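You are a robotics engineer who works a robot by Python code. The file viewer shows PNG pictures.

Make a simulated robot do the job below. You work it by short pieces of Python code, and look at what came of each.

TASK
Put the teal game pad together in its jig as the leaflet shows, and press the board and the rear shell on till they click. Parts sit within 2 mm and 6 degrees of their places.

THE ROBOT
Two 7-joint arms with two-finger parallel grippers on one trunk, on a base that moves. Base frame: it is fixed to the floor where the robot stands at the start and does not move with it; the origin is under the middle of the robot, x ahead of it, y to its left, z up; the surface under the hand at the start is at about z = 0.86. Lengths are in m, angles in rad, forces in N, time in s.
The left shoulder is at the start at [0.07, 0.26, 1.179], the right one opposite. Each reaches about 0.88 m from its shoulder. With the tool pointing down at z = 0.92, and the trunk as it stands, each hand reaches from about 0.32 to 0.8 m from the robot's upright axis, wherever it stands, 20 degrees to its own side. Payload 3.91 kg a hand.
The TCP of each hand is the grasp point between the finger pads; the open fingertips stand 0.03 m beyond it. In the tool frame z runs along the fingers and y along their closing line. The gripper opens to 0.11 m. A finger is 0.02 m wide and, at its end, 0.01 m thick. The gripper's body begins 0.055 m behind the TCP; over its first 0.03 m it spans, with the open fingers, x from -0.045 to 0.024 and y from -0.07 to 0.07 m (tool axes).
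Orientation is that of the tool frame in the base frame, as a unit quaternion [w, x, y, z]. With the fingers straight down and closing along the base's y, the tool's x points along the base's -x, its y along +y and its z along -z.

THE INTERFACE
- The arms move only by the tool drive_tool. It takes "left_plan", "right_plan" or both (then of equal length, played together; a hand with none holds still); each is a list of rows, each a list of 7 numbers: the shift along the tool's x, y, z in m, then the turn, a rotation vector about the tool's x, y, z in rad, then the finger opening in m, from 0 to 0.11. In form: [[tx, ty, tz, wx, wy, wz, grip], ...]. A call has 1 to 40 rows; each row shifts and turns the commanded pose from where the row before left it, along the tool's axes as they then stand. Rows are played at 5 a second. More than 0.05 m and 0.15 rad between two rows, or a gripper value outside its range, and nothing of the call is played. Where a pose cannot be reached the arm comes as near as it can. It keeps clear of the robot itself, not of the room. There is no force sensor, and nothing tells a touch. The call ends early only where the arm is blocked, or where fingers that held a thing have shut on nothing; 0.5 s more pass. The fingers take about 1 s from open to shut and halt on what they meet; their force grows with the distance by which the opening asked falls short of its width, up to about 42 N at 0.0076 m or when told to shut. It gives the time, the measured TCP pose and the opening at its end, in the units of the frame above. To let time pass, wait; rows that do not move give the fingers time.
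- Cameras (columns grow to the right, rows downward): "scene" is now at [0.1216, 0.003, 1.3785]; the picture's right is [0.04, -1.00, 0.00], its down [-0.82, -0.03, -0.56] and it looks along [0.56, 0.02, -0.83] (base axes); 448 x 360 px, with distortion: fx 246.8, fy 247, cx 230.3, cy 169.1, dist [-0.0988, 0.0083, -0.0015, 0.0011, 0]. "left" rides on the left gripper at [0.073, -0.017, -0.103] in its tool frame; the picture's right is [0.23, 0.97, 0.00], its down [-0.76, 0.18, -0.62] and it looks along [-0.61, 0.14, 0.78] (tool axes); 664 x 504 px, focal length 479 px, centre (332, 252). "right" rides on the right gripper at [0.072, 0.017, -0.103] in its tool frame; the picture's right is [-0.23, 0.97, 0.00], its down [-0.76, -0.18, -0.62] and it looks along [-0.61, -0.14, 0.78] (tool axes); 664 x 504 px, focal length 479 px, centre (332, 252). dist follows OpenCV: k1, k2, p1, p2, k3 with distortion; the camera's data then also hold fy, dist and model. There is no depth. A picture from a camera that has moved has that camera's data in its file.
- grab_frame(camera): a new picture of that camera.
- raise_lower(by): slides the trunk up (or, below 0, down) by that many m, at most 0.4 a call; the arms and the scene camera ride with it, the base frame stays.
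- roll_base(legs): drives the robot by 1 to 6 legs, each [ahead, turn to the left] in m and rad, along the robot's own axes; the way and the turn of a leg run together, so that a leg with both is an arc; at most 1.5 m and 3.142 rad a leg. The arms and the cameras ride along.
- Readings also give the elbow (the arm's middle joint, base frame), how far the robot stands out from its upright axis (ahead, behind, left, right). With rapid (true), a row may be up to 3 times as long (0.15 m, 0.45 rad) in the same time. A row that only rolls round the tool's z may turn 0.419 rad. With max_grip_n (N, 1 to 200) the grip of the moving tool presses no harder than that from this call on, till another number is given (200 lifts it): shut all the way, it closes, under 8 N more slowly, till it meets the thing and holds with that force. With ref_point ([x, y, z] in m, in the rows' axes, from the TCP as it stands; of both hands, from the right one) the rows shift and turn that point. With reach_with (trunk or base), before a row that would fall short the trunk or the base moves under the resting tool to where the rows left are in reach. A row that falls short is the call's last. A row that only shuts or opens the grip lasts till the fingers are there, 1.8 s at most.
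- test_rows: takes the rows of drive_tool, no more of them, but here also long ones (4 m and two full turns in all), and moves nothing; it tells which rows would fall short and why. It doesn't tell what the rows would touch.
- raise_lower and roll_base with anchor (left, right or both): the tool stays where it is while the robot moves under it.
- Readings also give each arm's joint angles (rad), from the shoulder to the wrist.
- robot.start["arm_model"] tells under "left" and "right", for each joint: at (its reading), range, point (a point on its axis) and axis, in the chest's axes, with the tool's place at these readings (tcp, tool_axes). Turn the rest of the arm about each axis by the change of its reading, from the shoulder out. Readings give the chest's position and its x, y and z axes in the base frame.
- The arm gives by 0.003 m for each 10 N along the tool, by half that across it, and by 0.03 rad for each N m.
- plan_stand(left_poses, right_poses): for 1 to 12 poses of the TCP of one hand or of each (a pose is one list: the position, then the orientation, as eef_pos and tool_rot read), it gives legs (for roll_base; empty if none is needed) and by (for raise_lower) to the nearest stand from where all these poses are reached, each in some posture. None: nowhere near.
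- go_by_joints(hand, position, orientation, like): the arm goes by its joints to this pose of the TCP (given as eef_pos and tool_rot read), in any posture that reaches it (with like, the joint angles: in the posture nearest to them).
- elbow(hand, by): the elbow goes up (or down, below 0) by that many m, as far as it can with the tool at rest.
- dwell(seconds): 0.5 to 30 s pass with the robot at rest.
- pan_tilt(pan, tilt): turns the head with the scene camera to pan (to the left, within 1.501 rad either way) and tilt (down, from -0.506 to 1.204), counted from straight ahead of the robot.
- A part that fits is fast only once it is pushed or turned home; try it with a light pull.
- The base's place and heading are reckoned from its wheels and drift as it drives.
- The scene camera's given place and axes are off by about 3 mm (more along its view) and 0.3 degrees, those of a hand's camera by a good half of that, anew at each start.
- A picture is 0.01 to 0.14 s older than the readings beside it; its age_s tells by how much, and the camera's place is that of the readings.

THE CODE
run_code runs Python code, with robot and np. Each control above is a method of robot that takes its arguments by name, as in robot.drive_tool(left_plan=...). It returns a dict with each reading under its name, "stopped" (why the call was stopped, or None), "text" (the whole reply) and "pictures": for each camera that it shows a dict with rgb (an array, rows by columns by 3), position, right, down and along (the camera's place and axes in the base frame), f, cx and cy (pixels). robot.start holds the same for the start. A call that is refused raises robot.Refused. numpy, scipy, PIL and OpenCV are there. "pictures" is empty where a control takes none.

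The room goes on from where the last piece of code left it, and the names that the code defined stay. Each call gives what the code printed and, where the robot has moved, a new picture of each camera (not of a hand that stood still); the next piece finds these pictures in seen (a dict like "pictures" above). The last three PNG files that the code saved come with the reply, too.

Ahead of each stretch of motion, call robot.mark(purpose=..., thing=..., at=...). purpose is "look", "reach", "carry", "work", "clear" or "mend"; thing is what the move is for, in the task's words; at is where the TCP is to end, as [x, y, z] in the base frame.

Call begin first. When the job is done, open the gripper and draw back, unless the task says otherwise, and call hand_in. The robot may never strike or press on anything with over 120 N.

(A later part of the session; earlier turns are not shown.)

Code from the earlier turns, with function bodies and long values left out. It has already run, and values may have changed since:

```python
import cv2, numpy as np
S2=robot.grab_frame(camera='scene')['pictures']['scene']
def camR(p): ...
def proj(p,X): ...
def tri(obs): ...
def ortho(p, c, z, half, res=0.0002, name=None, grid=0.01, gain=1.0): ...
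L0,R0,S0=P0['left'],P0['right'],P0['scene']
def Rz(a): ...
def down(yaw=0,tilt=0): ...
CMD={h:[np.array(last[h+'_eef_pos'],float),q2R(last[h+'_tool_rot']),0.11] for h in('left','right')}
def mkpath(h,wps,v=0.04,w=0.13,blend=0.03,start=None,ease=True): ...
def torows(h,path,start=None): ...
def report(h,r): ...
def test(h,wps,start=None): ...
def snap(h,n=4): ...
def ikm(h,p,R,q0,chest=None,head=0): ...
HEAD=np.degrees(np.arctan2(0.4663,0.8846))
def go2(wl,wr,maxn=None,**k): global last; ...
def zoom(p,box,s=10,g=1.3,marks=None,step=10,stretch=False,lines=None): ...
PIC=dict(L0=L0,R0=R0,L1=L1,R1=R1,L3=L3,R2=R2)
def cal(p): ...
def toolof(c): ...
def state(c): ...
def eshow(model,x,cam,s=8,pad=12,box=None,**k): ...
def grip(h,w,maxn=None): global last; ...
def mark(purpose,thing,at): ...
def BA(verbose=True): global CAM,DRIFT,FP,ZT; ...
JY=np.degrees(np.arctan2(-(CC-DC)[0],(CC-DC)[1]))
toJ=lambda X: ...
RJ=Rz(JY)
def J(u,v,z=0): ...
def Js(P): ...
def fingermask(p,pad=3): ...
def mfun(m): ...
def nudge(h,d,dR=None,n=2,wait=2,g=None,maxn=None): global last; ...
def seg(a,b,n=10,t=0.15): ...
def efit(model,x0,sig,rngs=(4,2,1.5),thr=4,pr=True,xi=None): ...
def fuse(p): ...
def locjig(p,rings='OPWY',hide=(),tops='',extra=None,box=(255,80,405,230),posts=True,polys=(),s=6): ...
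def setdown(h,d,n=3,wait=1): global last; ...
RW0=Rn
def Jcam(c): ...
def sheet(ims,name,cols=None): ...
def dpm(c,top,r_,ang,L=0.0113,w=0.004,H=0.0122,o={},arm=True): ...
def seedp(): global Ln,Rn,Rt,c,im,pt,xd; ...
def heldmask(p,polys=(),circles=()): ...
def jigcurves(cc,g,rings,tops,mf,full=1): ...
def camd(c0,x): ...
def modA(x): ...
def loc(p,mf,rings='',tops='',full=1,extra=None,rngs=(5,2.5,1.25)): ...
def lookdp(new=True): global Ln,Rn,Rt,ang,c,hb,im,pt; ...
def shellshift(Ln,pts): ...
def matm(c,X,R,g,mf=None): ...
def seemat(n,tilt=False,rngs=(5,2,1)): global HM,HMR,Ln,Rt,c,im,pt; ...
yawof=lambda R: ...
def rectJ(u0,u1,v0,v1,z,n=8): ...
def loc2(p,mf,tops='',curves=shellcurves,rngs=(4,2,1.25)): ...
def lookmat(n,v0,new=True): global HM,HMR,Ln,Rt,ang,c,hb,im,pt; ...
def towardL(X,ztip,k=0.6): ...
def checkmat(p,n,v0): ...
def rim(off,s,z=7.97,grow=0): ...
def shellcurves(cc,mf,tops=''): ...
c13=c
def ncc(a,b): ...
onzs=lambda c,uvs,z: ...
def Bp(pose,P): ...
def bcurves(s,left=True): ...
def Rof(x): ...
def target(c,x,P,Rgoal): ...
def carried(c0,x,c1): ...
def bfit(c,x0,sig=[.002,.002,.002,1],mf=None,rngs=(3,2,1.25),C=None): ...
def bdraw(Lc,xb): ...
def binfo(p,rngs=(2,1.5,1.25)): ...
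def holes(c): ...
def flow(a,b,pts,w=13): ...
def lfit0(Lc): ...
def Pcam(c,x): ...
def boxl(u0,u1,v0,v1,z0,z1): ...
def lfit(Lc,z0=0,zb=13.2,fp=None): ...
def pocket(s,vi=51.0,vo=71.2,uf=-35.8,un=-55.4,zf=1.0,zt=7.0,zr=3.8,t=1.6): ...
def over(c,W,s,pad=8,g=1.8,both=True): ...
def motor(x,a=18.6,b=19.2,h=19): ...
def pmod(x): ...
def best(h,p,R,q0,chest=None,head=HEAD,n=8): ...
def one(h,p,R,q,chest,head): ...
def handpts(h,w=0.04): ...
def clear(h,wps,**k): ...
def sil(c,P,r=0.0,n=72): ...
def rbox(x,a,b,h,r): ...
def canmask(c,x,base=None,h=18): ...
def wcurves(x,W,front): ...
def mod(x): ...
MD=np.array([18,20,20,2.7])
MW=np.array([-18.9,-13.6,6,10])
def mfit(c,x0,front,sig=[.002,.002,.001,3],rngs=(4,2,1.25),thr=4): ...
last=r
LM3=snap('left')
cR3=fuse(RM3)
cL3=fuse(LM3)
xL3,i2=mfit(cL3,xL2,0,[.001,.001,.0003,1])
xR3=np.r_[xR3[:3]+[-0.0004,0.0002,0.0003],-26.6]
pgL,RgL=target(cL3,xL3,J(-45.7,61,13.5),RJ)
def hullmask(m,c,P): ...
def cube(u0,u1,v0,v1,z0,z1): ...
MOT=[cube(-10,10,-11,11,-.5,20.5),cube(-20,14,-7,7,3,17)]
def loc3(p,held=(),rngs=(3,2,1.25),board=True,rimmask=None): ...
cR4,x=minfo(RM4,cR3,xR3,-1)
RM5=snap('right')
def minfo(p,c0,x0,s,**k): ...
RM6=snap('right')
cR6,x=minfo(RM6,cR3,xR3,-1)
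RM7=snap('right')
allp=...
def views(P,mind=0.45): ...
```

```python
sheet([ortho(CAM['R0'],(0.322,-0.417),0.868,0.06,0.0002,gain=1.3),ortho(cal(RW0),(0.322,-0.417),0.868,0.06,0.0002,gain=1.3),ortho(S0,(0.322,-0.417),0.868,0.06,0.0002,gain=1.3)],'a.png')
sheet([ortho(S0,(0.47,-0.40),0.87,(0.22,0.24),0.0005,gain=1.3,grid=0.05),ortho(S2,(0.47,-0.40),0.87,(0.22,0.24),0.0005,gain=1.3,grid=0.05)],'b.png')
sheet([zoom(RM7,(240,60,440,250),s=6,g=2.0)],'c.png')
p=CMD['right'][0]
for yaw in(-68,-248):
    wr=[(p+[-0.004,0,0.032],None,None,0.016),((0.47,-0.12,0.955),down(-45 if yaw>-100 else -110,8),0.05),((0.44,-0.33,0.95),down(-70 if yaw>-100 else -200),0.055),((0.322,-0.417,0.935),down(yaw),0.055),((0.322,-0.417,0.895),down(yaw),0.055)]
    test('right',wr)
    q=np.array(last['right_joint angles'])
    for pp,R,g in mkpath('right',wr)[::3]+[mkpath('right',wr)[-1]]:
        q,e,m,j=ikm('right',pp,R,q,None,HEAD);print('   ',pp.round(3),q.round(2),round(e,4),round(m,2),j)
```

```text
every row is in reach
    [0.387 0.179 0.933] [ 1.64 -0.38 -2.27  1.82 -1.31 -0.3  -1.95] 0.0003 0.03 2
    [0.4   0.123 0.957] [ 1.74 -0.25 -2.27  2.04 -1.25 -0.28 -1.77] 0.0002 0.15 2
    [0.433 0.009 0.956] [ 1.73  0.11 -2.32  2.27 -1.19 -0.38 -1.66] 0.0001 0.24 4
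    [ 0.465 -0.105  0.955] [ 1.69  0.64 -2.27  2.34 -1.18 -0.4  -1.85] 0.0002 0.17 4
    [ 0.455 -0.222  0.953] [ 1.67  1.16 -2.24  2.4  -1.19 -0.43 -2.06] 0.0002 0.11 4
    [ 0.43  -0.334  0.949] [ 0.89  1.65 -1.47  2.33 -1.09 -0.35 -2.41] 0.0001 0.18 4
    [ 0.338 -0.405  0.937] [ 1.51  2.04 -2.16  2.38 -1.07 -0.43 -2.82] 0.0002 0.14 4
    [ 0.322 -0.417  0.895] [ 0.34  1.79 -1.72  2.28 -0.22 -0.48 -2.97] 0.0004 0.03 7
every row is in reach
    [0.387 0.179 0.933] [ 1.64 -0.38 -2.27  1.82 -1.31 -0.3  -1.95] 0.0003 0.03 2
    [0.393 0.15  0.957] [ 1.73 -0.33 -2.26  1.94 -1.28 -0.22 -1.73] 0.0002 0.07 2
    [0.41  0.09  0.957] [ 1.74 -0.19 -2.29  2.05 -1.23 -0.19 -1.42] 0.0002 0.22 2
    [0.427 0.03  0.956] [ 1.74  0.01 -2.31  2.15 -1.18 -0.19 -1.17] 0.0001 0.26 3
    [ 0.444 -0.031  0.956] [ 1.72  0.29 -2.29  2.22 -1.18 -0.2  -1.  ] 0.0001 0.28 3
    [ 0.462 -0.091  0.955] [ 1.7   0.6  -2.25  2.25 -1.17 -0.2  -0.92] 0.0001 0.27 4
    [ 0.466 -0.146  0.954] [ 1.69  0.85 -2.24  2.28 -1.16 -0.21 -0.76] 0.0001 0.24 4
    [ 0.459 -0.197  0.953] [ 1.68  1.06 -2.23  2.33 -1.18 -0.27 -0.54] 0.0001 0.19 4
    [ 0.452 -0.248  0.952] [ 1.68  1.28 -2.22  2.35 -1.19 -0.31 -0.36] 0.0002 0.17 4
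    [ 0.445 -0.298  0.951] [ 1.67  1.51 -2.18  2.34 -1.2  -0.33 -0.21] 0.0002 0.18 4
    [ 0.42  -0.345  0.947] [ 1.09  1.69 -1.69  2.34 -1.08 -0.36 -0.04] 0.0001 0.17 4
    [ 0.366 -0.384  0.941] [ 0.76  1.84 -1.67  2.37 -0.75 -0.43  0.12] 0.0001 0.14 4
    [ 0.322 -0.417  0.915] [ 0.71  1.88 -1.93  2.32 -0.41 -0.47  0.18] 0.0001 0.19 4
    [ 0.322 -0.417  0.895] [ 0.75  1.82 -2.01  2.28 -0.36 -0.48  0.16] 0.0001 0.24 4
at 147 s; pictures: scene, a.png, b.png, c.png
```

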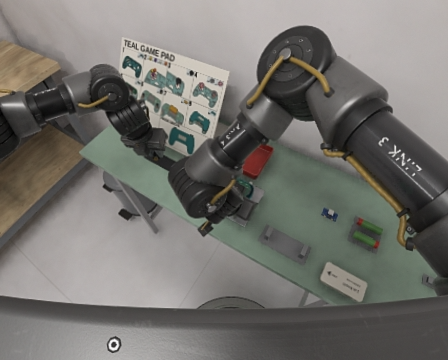

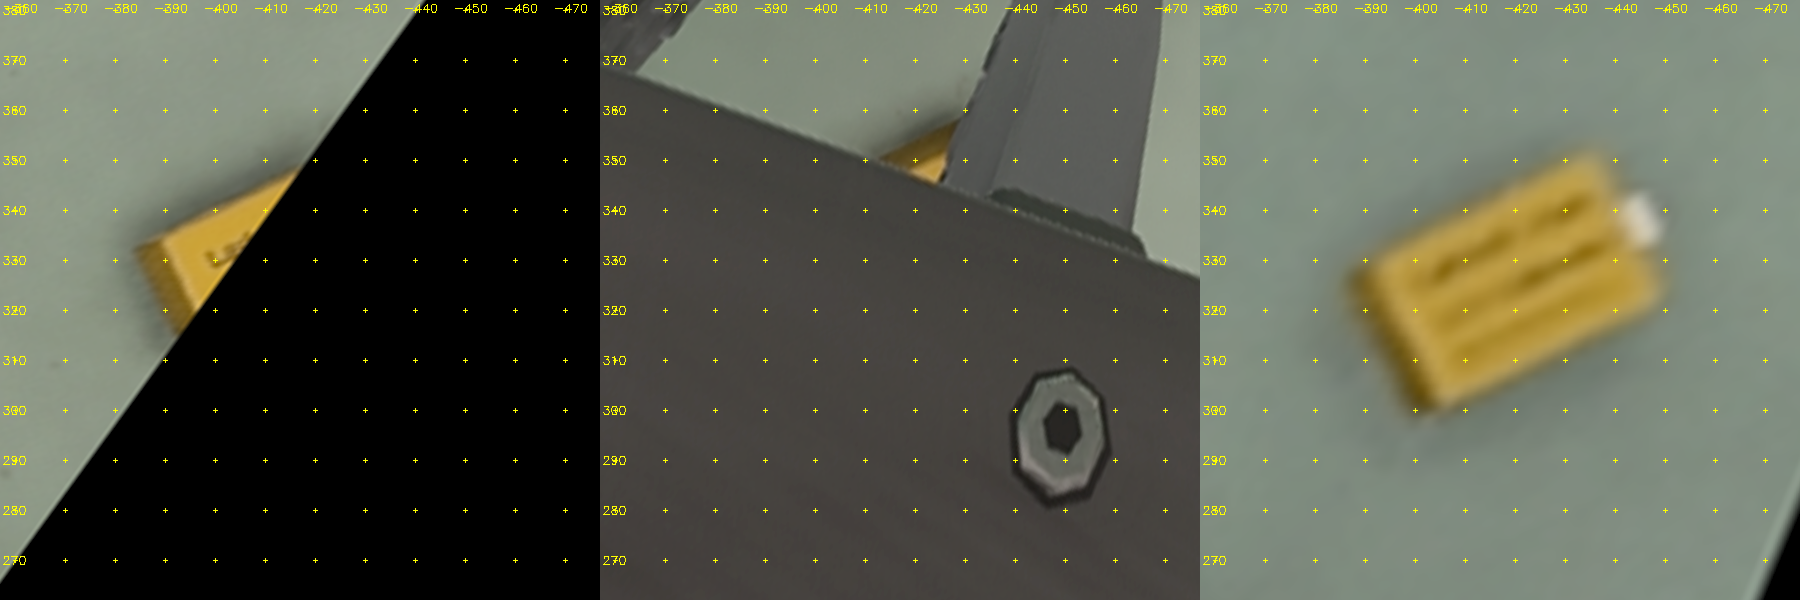

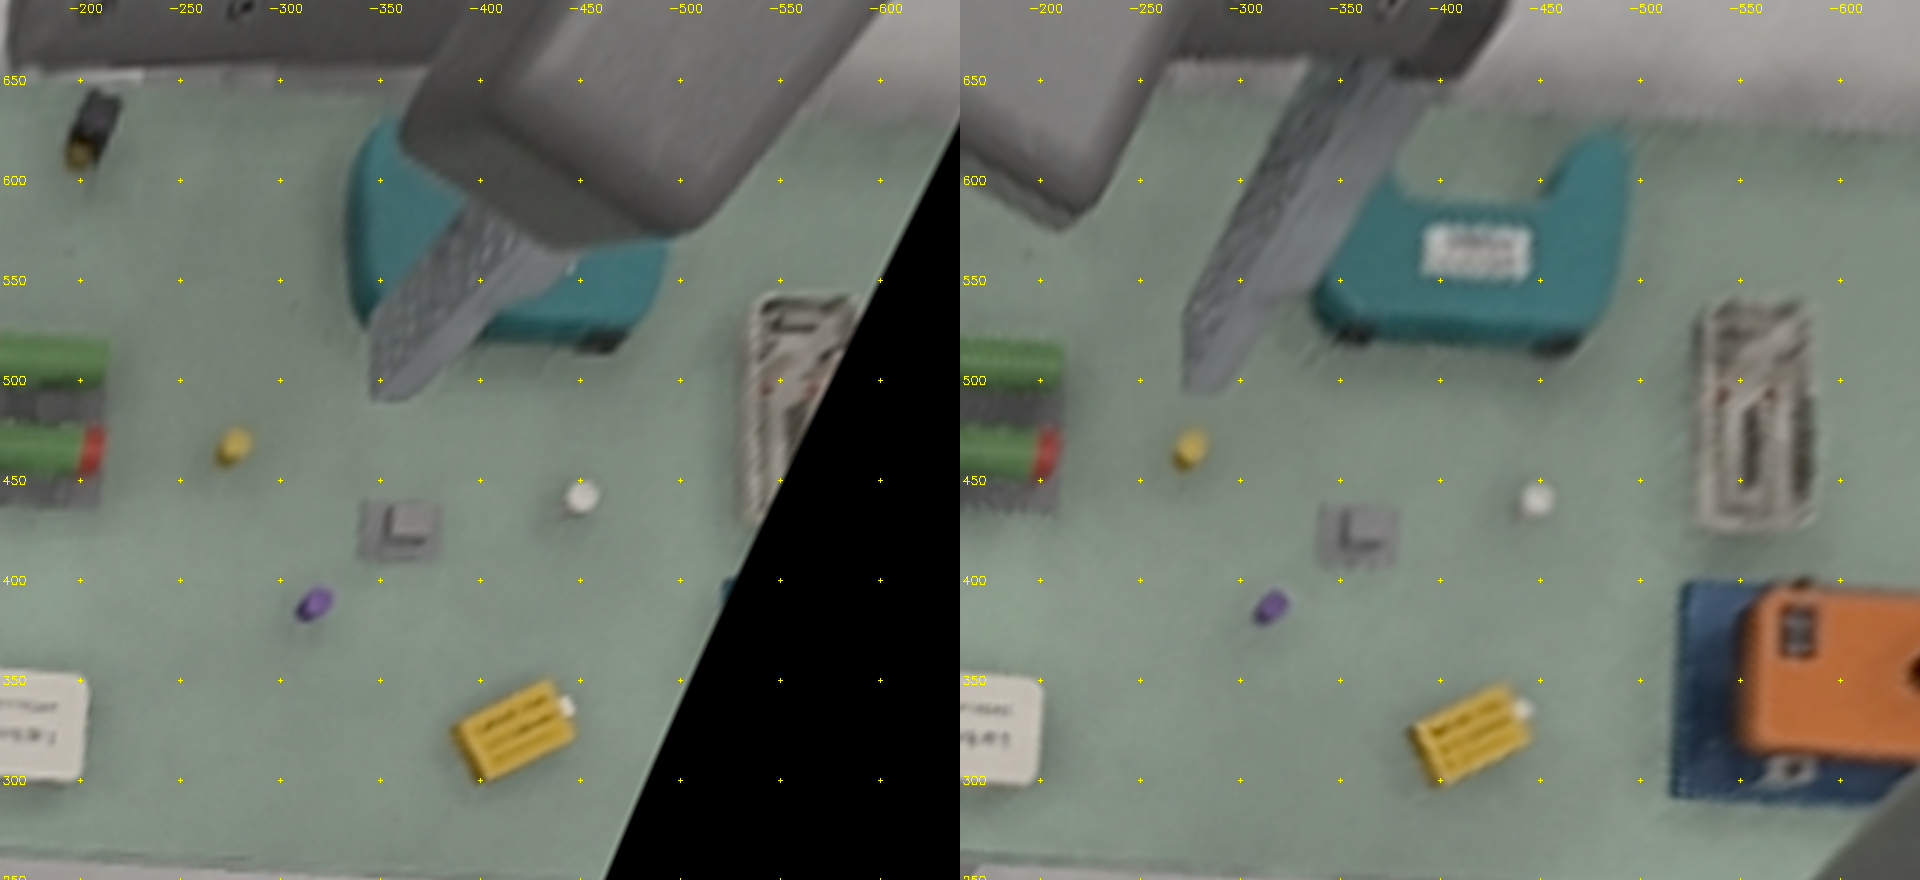

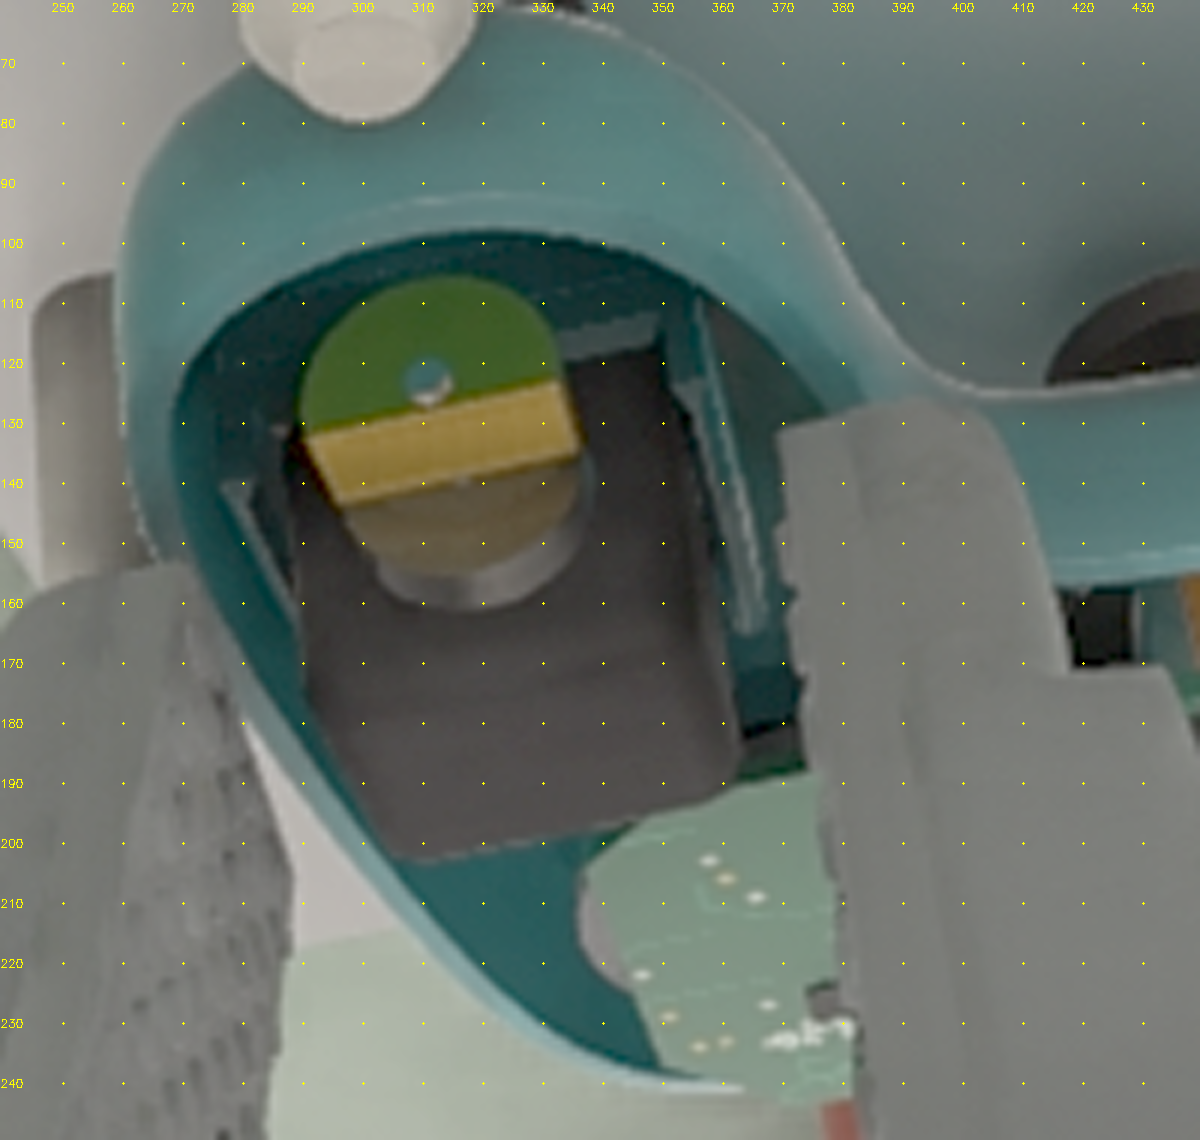

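```python
p=CMD['right'][0]
for yaw in(-64,-58,-52):
    wr=[(p+[-0.004,0,0.032],None,None,0.016),((0.47,-0.12,0.955),down(-45,8),0.05),((0.44,-0.33,0.95),down(-64),0.055),((0.329,-0.418,0.93),down(yaw),0.055),((0.329,-0.418,0.895),down(yaw),0.055)]
    print(yaw);test('right',wr)
    print(robot.test_rows(right_plan=torows('right',mkpath('right',wr)))['text'])
```

```text
-64
right hand would fall short: row 5 (row 5: joint 7 at its end (1 is at the shoulder); short by 0.011 m and 0.0 rad; another posture of the arm reaches the last pose; with reach_with the robot looks for a place from which the rows are in reach)
every row is in reach
-58
right hand would fall short: row 4, 5 (row 4: joint 7 at its end (1 is at the shoulder); short by 0.009 m and 0.0 rad; the last pose is in reach with the trunk moved by 0.05 m; with reach_with the robot looks for a place from which the rows are in reach)
right hand would fall short: row 20, 21 (row 20: joint 5, 7 at its end (1 is at the shoulder); short by 0.021 m and 0.017 rad; the last pose is in reach with the trunk moved by 0.05 m; with reach_with the robot looks for a place from which the rows are in reach)
-52
right hand would fall short: row 4, 5 (row 4: joint 5, 7 at its end (1 is at the shoulder); short by 0.026 m and 0.035 rad; another posture of the arm reaches the last pose; with reach_with the robot looks for a place from which the rows are in reach)
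right hand would fall short: row 19, 20, 21 (row 19: joint 7 at its end (1 is at the shoulder); short by 0.006 m and 0.017 rad; another posture of the arm reaches the last pose; with reach_with the robot looks for a place from which the rows are in reach)
at 147 s; pictures: scene
```

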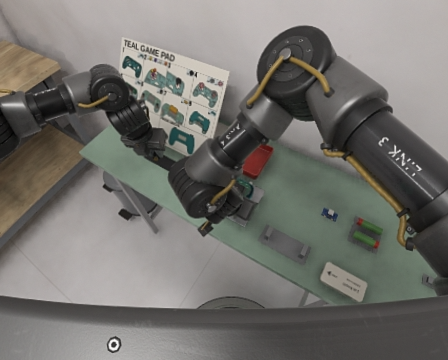

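```python
p=CMD['right'][0]
wr=[(p+[-0.004,0,0.032],None,None,0.016),((0.475,-0.12,0.955),down(-125,6),0.05),((0.44,-0.33,0.95),down(-200),0.055),((0.329,-0.418,0.93),down(-244),0.055)]
OFFL=np.array([-0.0008,0.0012,-0.0005])
wl=[(pgL-OFFL+[0,0,0.016],RgL,None,0.012),(pgL-OFFL+[0,0,0.001],RgL,None,0.005)]
clear('right',wr,w=0.145);clear('left',wl)
t1=test('right',wr);t2=test('left',wl)
if all('every row' in t['text'] for t in(t1,t2)):
    mark('carry','motors',[float(v) for v in pgL-[0,0,0.0135]])
    go2(wl,wr,w=0.145,blend=0.02)
    LM4=snap('left');RT1=snap('right');cT1=fuse(RT1);state(cT1)
    EXTRA=[Js(q+[-46,-61,0]) for q in MOT]
    cL4,x=minfo(LM4,cL3,xL3,1)
    print(flow(LM3,LM4,[(304,205),(301,218),(335,224),(338,211)],9))
    sheet([cL4['show']((200,0,664,340),4)],'a.png')
    sheet([over(cL4,pocket(1,50.5,71.5,-36.3,-55.7,0,7,3.2)+[sil(cL4,rbox(x,*MD),MD[3]/1000)]+wcurves(x,MW,0),7,20)],'b.png')
```

```text
right 33 rows; least gap to wall, leaflet, table [0.071 0.135 0.04 ]
left 19 rows; least gap to wall, leaflet, table [0.194 0.086 0.049]
every row is in reach
every row is in reach
left t 154.4 pos [0.4013 0.3011 0.9426] err mm [0.2 2.1 1.1] rot err deg [ 0.18  0.09 -0.11] w 0.0191 q [1.408, 0.304, -1.773, 1.826, -1.201, -0.424, -0.653] chest z 1.32 stopped None
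right t 154.4 pos [ 0.3309 -0.4181  0.9303] err mm [ 1.9 -0.1  0.3] rot err deg [ 0.26 -0.02  0.4 ] w 0.0533 q [1.517, 2.084, -2.182, 2.344, -1.044, -0.419, 0.161] chest z 1.32 stopped None
tool [ 0.3305 -0.4179  0.9311] tip z 0.9011 -cmd [1.51 0.06 1.09] [0.32 0.02 0.39] yaw 116.39 z axis [-0.0004  0.0057 -1.    ]
fit [-0.0004 -0.0004  0.0008  0.0007  0.0008 -0.0036] sd [0.     0.     0.0002 0.0014 0.0014 0.0007] n 97 med|res| 0.19 inl 0.92
tool [0.4001 0.3    0.943 ] tip z 0.9140 -cmd [-1.    0.98  1.54] [ 0.06  0.16 -0.18] yaw 176.50 z axis [ 0.2583 -0.0182 -0.9659]
motor off its place [ 0.   -0.23 16.52] yaw -0.18 [0.16 0.05]
[[-6.68, 13.07], [4.98, -8.41], [-17.85, -15.78], [20.72, 9.96]]
at 154 s; pictures: scene, right, left, a.png, b.png
```

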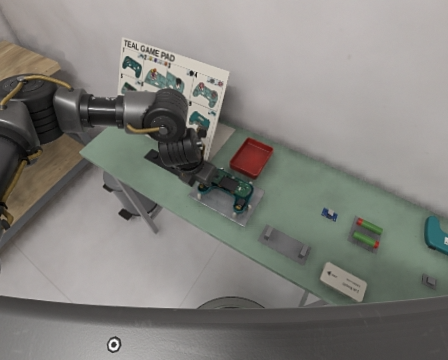

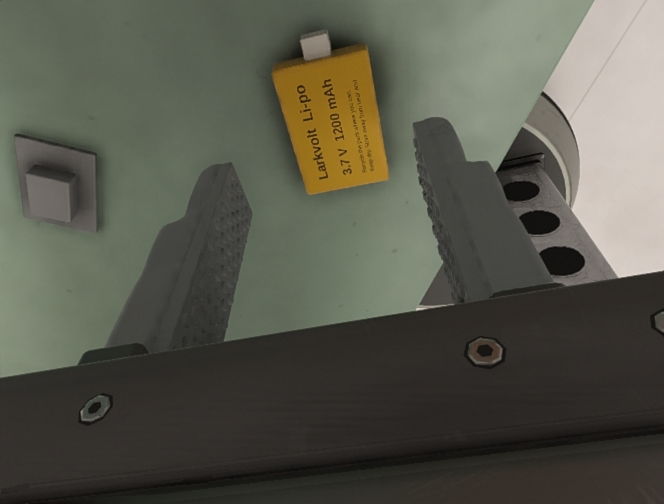

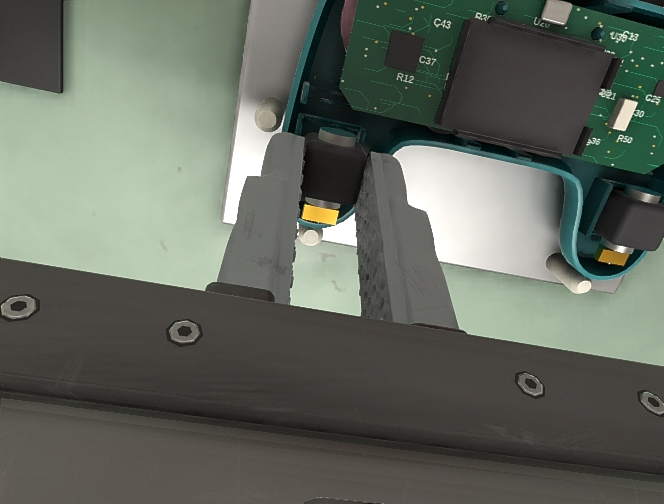

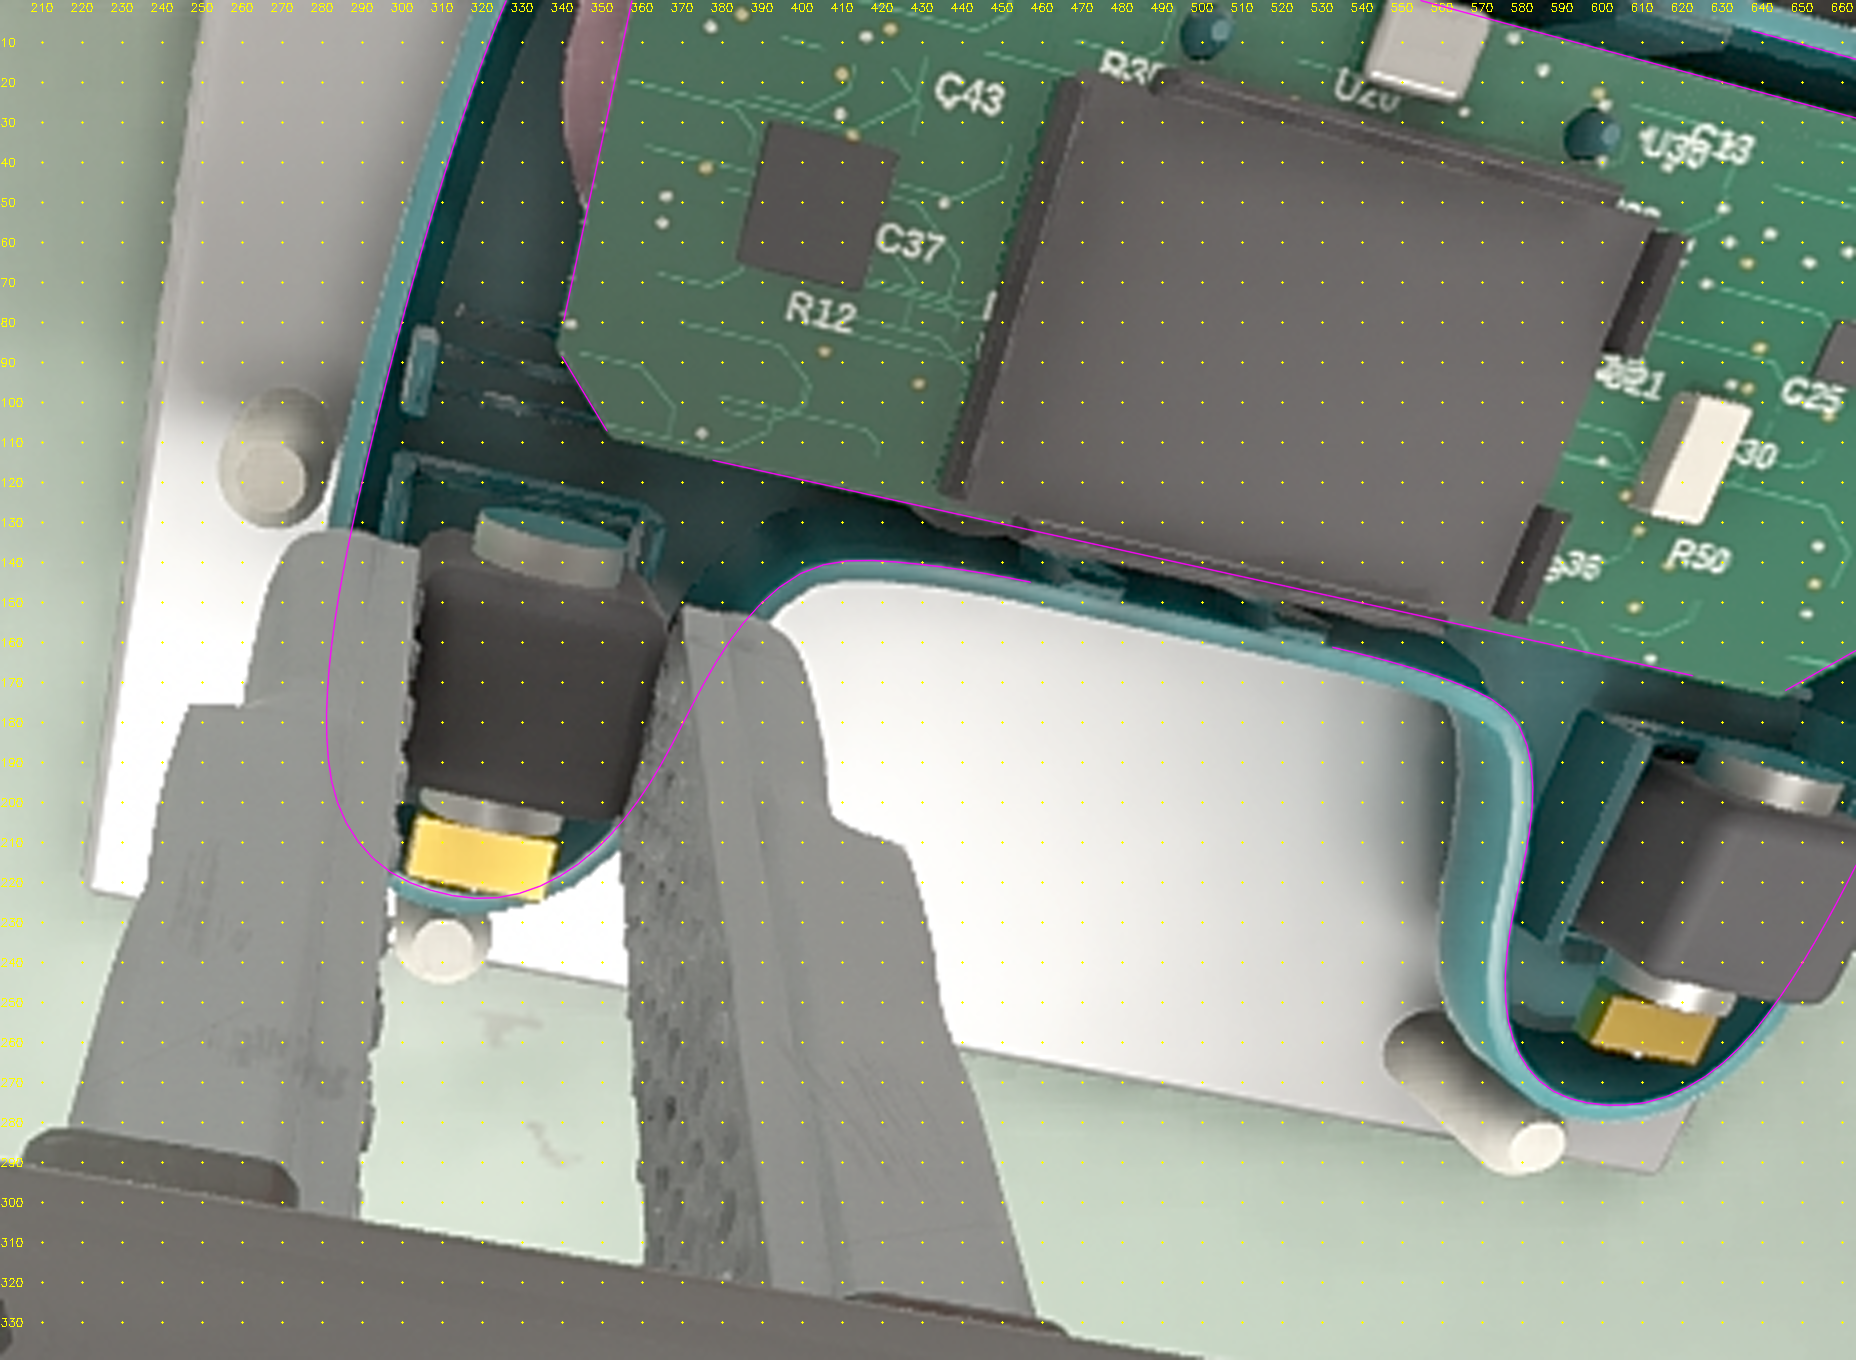

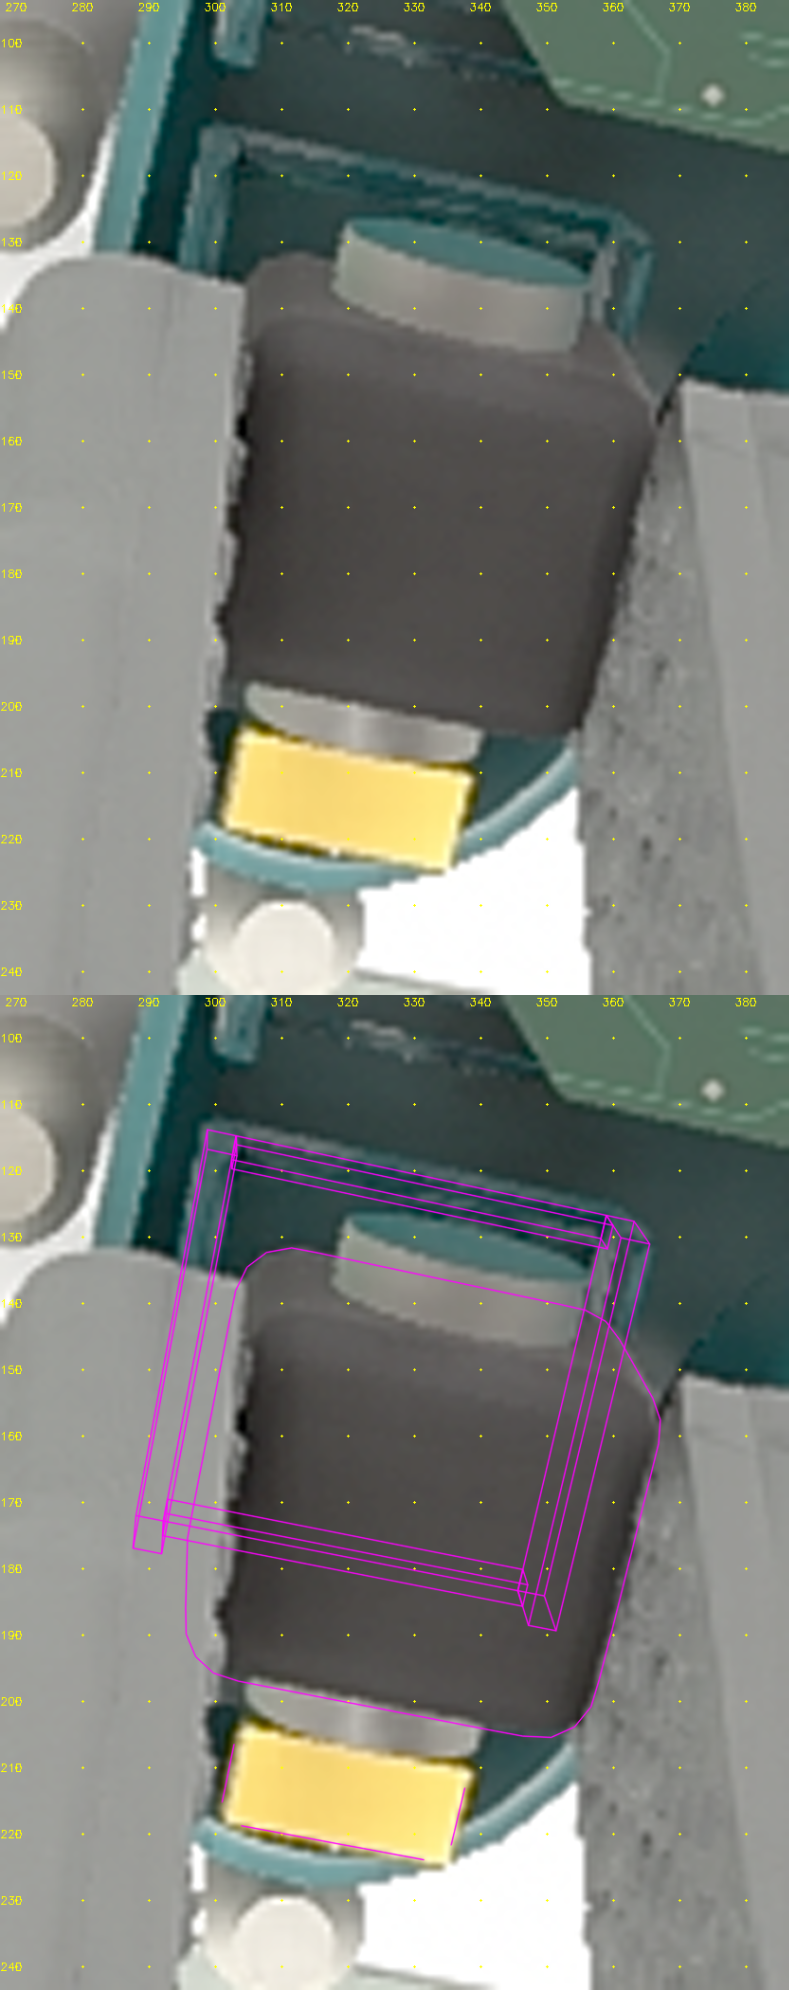

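```python
P=onzs(cT1,[(271.5,73),(368.5,51),(389.5,180),(308,195)],0.869);print(P,P.mean(0),np.linalg.norm(P-np.roll(P,-1,0),axis=1))
xT=np.r_[P.mean(0)[:2],0.86,26]
def tmask(c,x,base=None):
    m=np.zeros((504,664),np.uint8) if base is None else base.copy();return hullmask(m,c,Bp(x,cube(-5.5,5.5,-33,-24.5,0,9)))
mT=mfun(tmask(cT1,xT))
def mod(x):
    xx=np.r_[x[0],x[1],0.86,x[2]];a,b,h,r=x[3:7]
    return [(cT1,sil(cT1,rbox(xx,a,b,h,r),r/1000,160),dict(mask=mT)),(cT1,Bp(xx,seg((-a/2,-b/2+.3*r,h-.3*r),(a/2,-b/2+.3*r,h-.3*r),24,0.06)),dict(mask=mT))]
x=efit(mod,[xT[0],xT[1],26,33.5,50,9,1],[.002,.002,5,2,2,2,.5],rngs=(4,3,2,1.25),thr=2.5)
TD=x[3:7];xT=np.r_[x[0],x[1],0.86,x[2]]
sheet([zoom(cT1,(255,20,405,205),s=6,g=1.5),eshow(mod,x,cT1,box=(255,20,405,205),s=6,g=1.5)],'a.png')
print(tri([(CAM['R0'],proj(CAM['R0'],np.array([0.335,-0.389,0.868]))),(cT1,(308,195))]))
```

```text
[[ 0.353  -0.4321  0.869 ]
 [ 0.3234 -0.4463  0.869 ]
 [ 0.3022 -0.4019  0.869 ]
 [ 0.3316 -0.388   0.869 ]] [ 0.3276 -0.4171  0.869 ] [0.0329 0.0492 0.0326 0.049 ]
fit [ 0.3279 -0.4169 25.8421 33.194  50.6902  8.2068  1.3739] sd [0.     0.0001 0.0347 0.052  0.1543 0.1894 0.2263] n 162 med|res| 0.09 inl 0.98
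(array([ 0.3331, -0.388 ,  0.8697]), [array([-1.3, -1.5]), array([-3.7,  0.2])])
at 154 s; pictures: a.png
```

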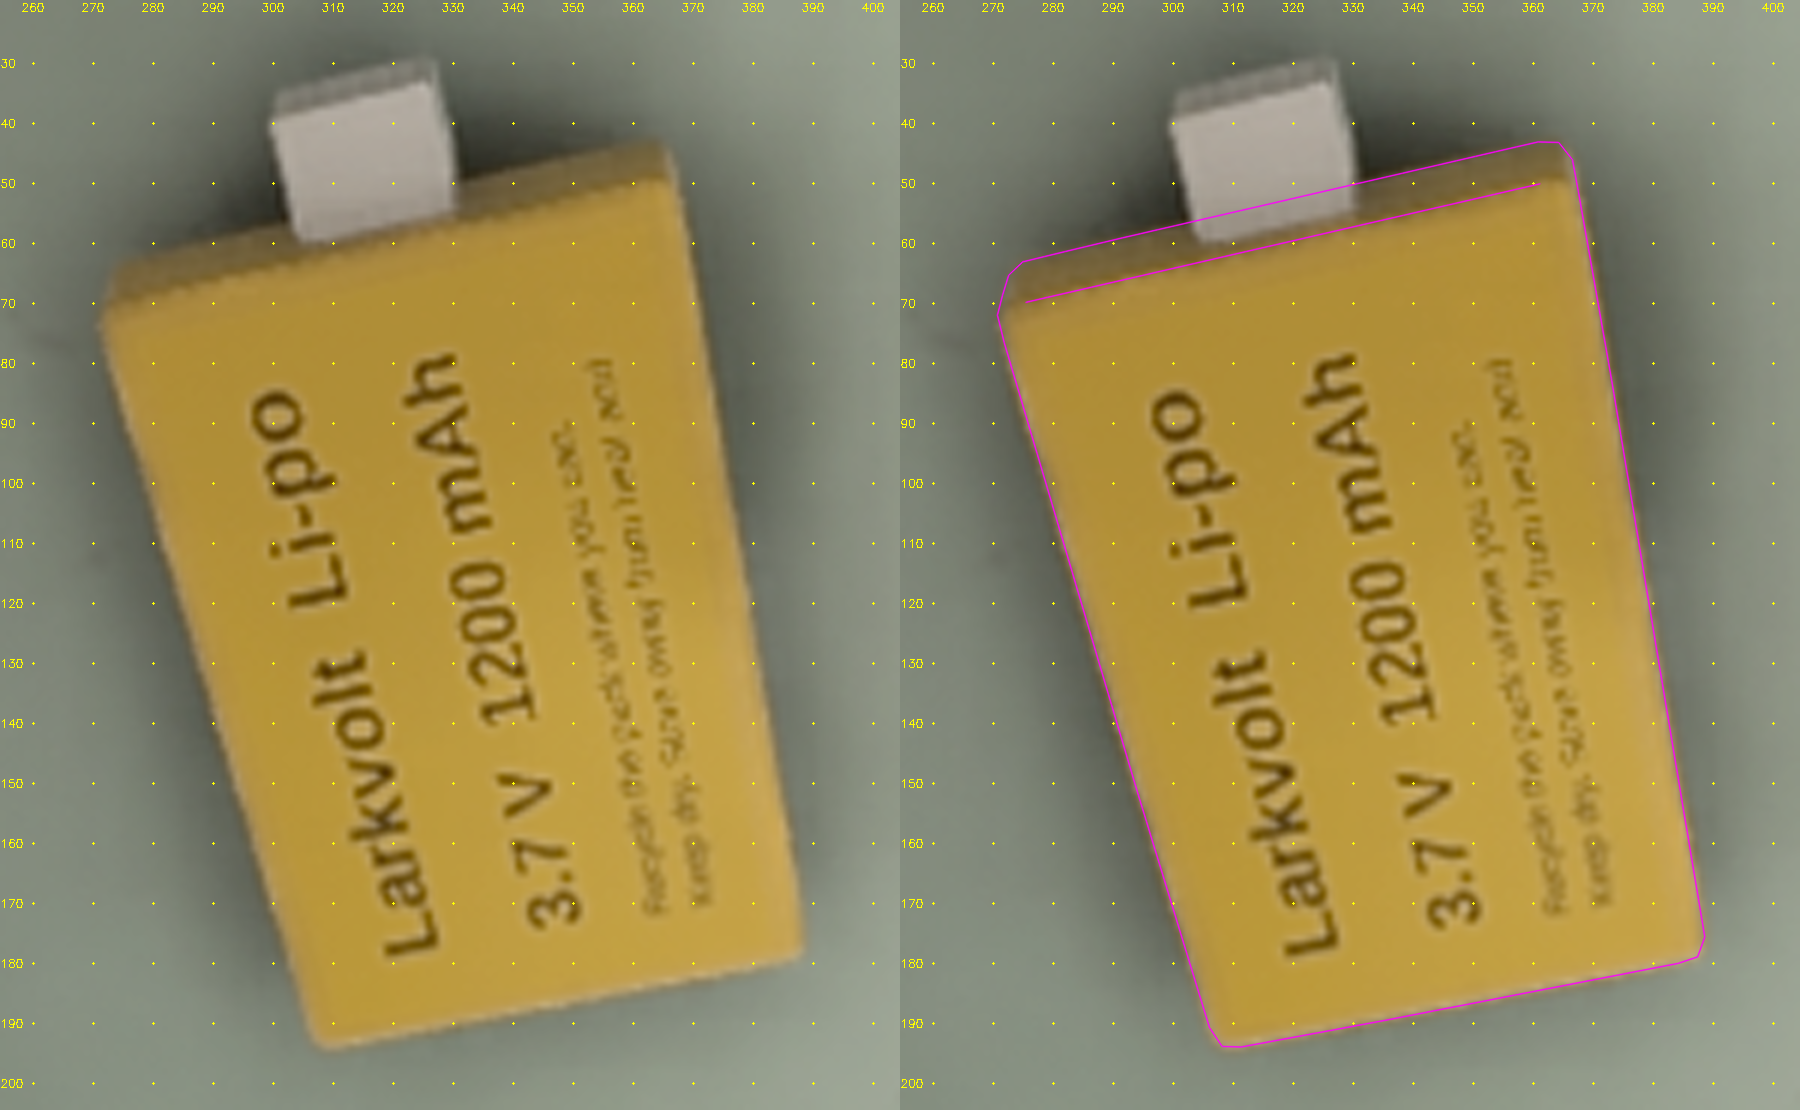

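```python
RtB=down(xT[3]-270);ptB=Bp(xT,[(0,-0.5,4.4)])[0]+[0,0,FP[2]]
wr=[(ptB-[0.0008,0,0.0008],RtB,0.044,0.011)]
p,R,g=CMD['left']
wl=[(p+RJ@np.array([0,0.1,-10])/1000,Rz(0.1)@R,None,0.004)]
go2(wl,wr)
LM5=snap('left');RT2=snap('right');cT2=fuse(RT2);state(cT2)
cL5,x=minfo(LM5,cL3,xL3,1)
def tcurves(c,xx,D,m): 
    a,b,h,r=D;return [(c,sil(c,rbox(xx,a,b,h,r),r/1000,160),dict(mask=m)),(c,Bp(xx,seg((-a/2,-b/2+.3*r,h-.3*r),(a/2,-b/2+.3*r,h-.3*r),24,0.06)),dict(mask=m))]
def tfit(c,x0,sig=[.002,.002,.002,2],rngs=(4,2,1.25)):
    m=mfun(tmask(c,x0,fingermask(c,2)));mod=lambda x:tcurves(c,x,TD,m)
    x=efit(mod,x0,sig,rngs=rngs,thr=2.5);pt,Rt=toolof(c)
    print('tip in battery',((pt+Rt@[0,0,FP[2]]-x[:3])@Rof(x)*1000).round(2),'closing dir',(Rt[:,1]@Rof(x)).round(3))
    return x,eshow(mod,x,c,s=4,pad=50,g=1.5)
xT2,i1=tfit(cT2,xT)
sheet([i1,cL5['show']((240,80,420,280),5)],'a.png')
```

```text
left t 155.8 pos [0.4016 0.2999 0.9342] err mm [0.5 0.8 2.7] rot err deg [ 0.18 -0.02 -0.21] w 0.0191 q [1.393, 0.3, -1.78, 1.806, -1.185, -0.438, -0.672] chest z 1.3179 stopped None
right t 155.8 pos [ 0.3279 -0.417   0.8948] err mm [0.6 0.3 1. ] rot err deg [ 0.1  -0.06  0.15] w 0.0444 q [1.606, 2.056, -2.382, 2.264, -0.929, -0.476, 0.086] chest z 1.3179 stopped None
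tool [ 0.3274 -0.4174  0.8951] tip z 0.8652 -cmd [ 0.03 -0.01  1.33] [0.27 0.14 0.02] yaw 115.87 z axis [-0.0024  0.0047 -1.    ]
fit [-0.0005 -0.0011  0.0007  0.001   0.0011 -0.0025] sd [0.     0.     0.0002 0.0013 0.0014 0.0006] n 89 med|res| 0.18 inl 0.88
tool [0.4009 0.2987 0.9348] tip z 0.9059 -cmd [-0.21 -0.42  3.38] [ 0.18 -0.05 -0.29] yaw 176.45 z axis [ 0.2617 -0.0162 -0.965 ]
motor off its place [ 1.01 -1.39  8.39] yaw -0.19 [-0.04  0.18]
fit [ 0.3288 -0.4163  0.8606 25.7565] sd [0.     0.     0.0001 0.045 ] n 161 med|res| 0.12 inl 0.97
tip in battery [-1.74 -0.2   4.36] closing dir [-1.    -0.002  0.   ]
at 156 s; pictures: scene, right, left, a.png
```

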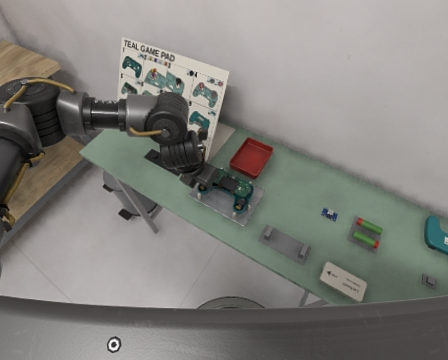

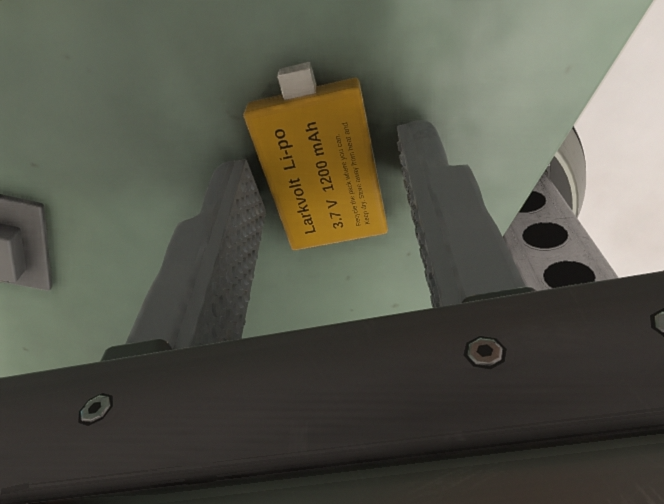

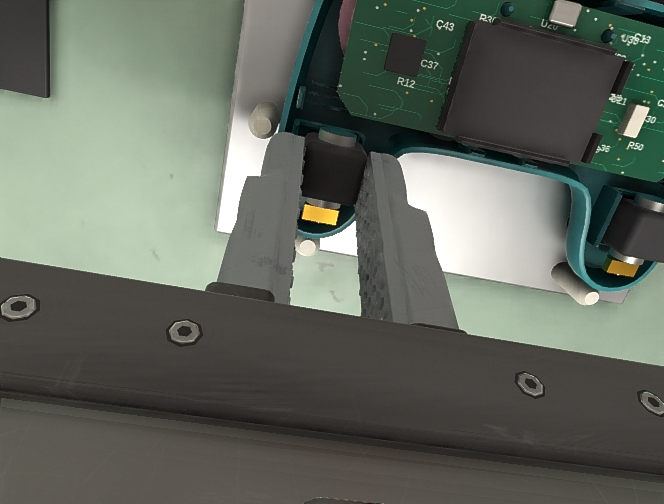

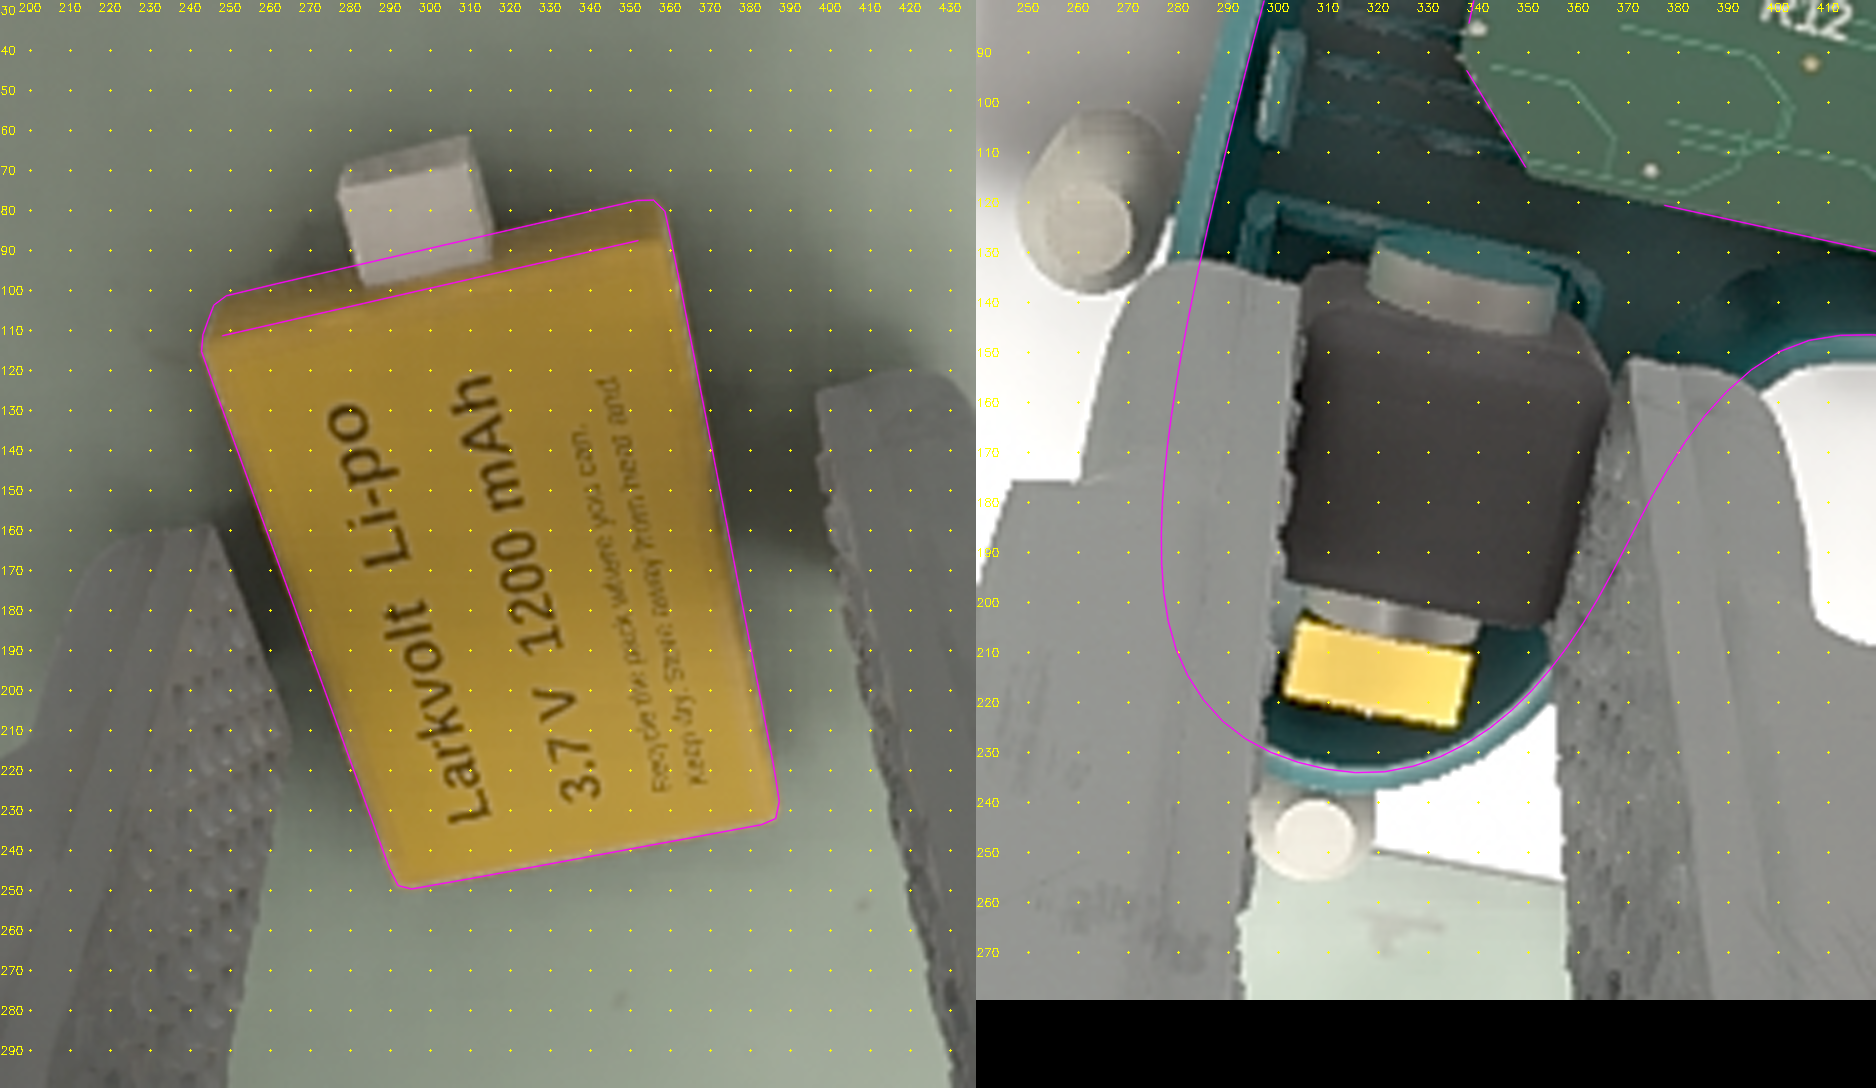

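```python
def both(pl,pr,maxn=None):
    global last
    kw=dict(left_plan=torows('left',pl),right_plan=torows('right',pr))
    if maxn: kw['max_grip_n']=maxn
    r=robot.drive_tool(**kw);last=r;CMD['left']=list(pl[-1]);CMD['right']=list(pr[-1]);report('left',r);report('right',r)
    if r['stopped']: print(r['text'])
p,R,g=CMD['left'];d=RJ@np.array([-0.65,0.95,0])/1000
pl=[(p+d+[0,0,z/1000],R,g) for z in(0,-1,-2,-2.5,-2.5)]
p,R,g=CMD['right'];d=Rof(xT2)@np.array([1.1,0,0])/1000
both(pl,[(p+d,R,0.0)]*5,maxn=12)
LM6=snap('left');RT3=snap('right');cT3=fuse(RT3);state(cT3)
cL6,x=minfo(LM6,cL3,xL3,1)
xT3,i1=tfit(cT3,xT2)
sheet([i1,cL6['show']((240,80,420,280),5)],'a.png')
```

```text
left t 157.1 pos [0.4005 0.2987 0.9329] err mm [ 0.  -1.4  3.9] rot err deg [-0.29 -0.36 -0.27] w 0.0191 q [1.389, 0.307, -1.778, 1.808, -1.178, -0.44, -0.679] chest z 1.3178 stopped None
right t 157.1 pos [ 0.3283 -0.4175  0.8946] err mm [-0.  -0.6  0.8] rot err deg [-0.02 -0.26 -0.01] w 0.0325 q [1.606, 2.053, -2.384, 2.267, -0.925, -0.487, 0.089] chest z 1.3178 stopped None
tool [ 0.3276 -0.4176  0.8949] tip z 0.8649 -cmd [-0.74 -0.72  1.04] [ 0.07 -0.18  0.01] yaw 115.85 z axis [ 0.0032  0.0012 -1.    ]
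fit [ 0.      0.0002  0.0013  0.0002  0.0012 -0.0035] sd [0.     0.     0.0002 0.0013 0.0013 0.0006] n 97 med|res| 0.15 inl 0.91
tool [0.4008 0.2995 0.934 ] tip z 0.9051 -cmd [ 0.33 -0.66  5.07] [-0.12 -0.18 -0.26] yaw 176.56 z axis [ 0.2639 -0.0212 -0.9643]
motor off its place [ 1.01 -0.85  7.6 ] yaw -0.16 [-0.18 -0.11]
fit [ 0.3273 -0.417   0.8604 26.1394] sd [0.     0.0001 0.0001 0.0575] n 90 med|res| 0.15 inl 0.98
tip in battery [ 0.07 -0.65  4.25] closing dir [-1.     0.005 -0.003]
at 157 s; pictures: scene, right, a.png
```

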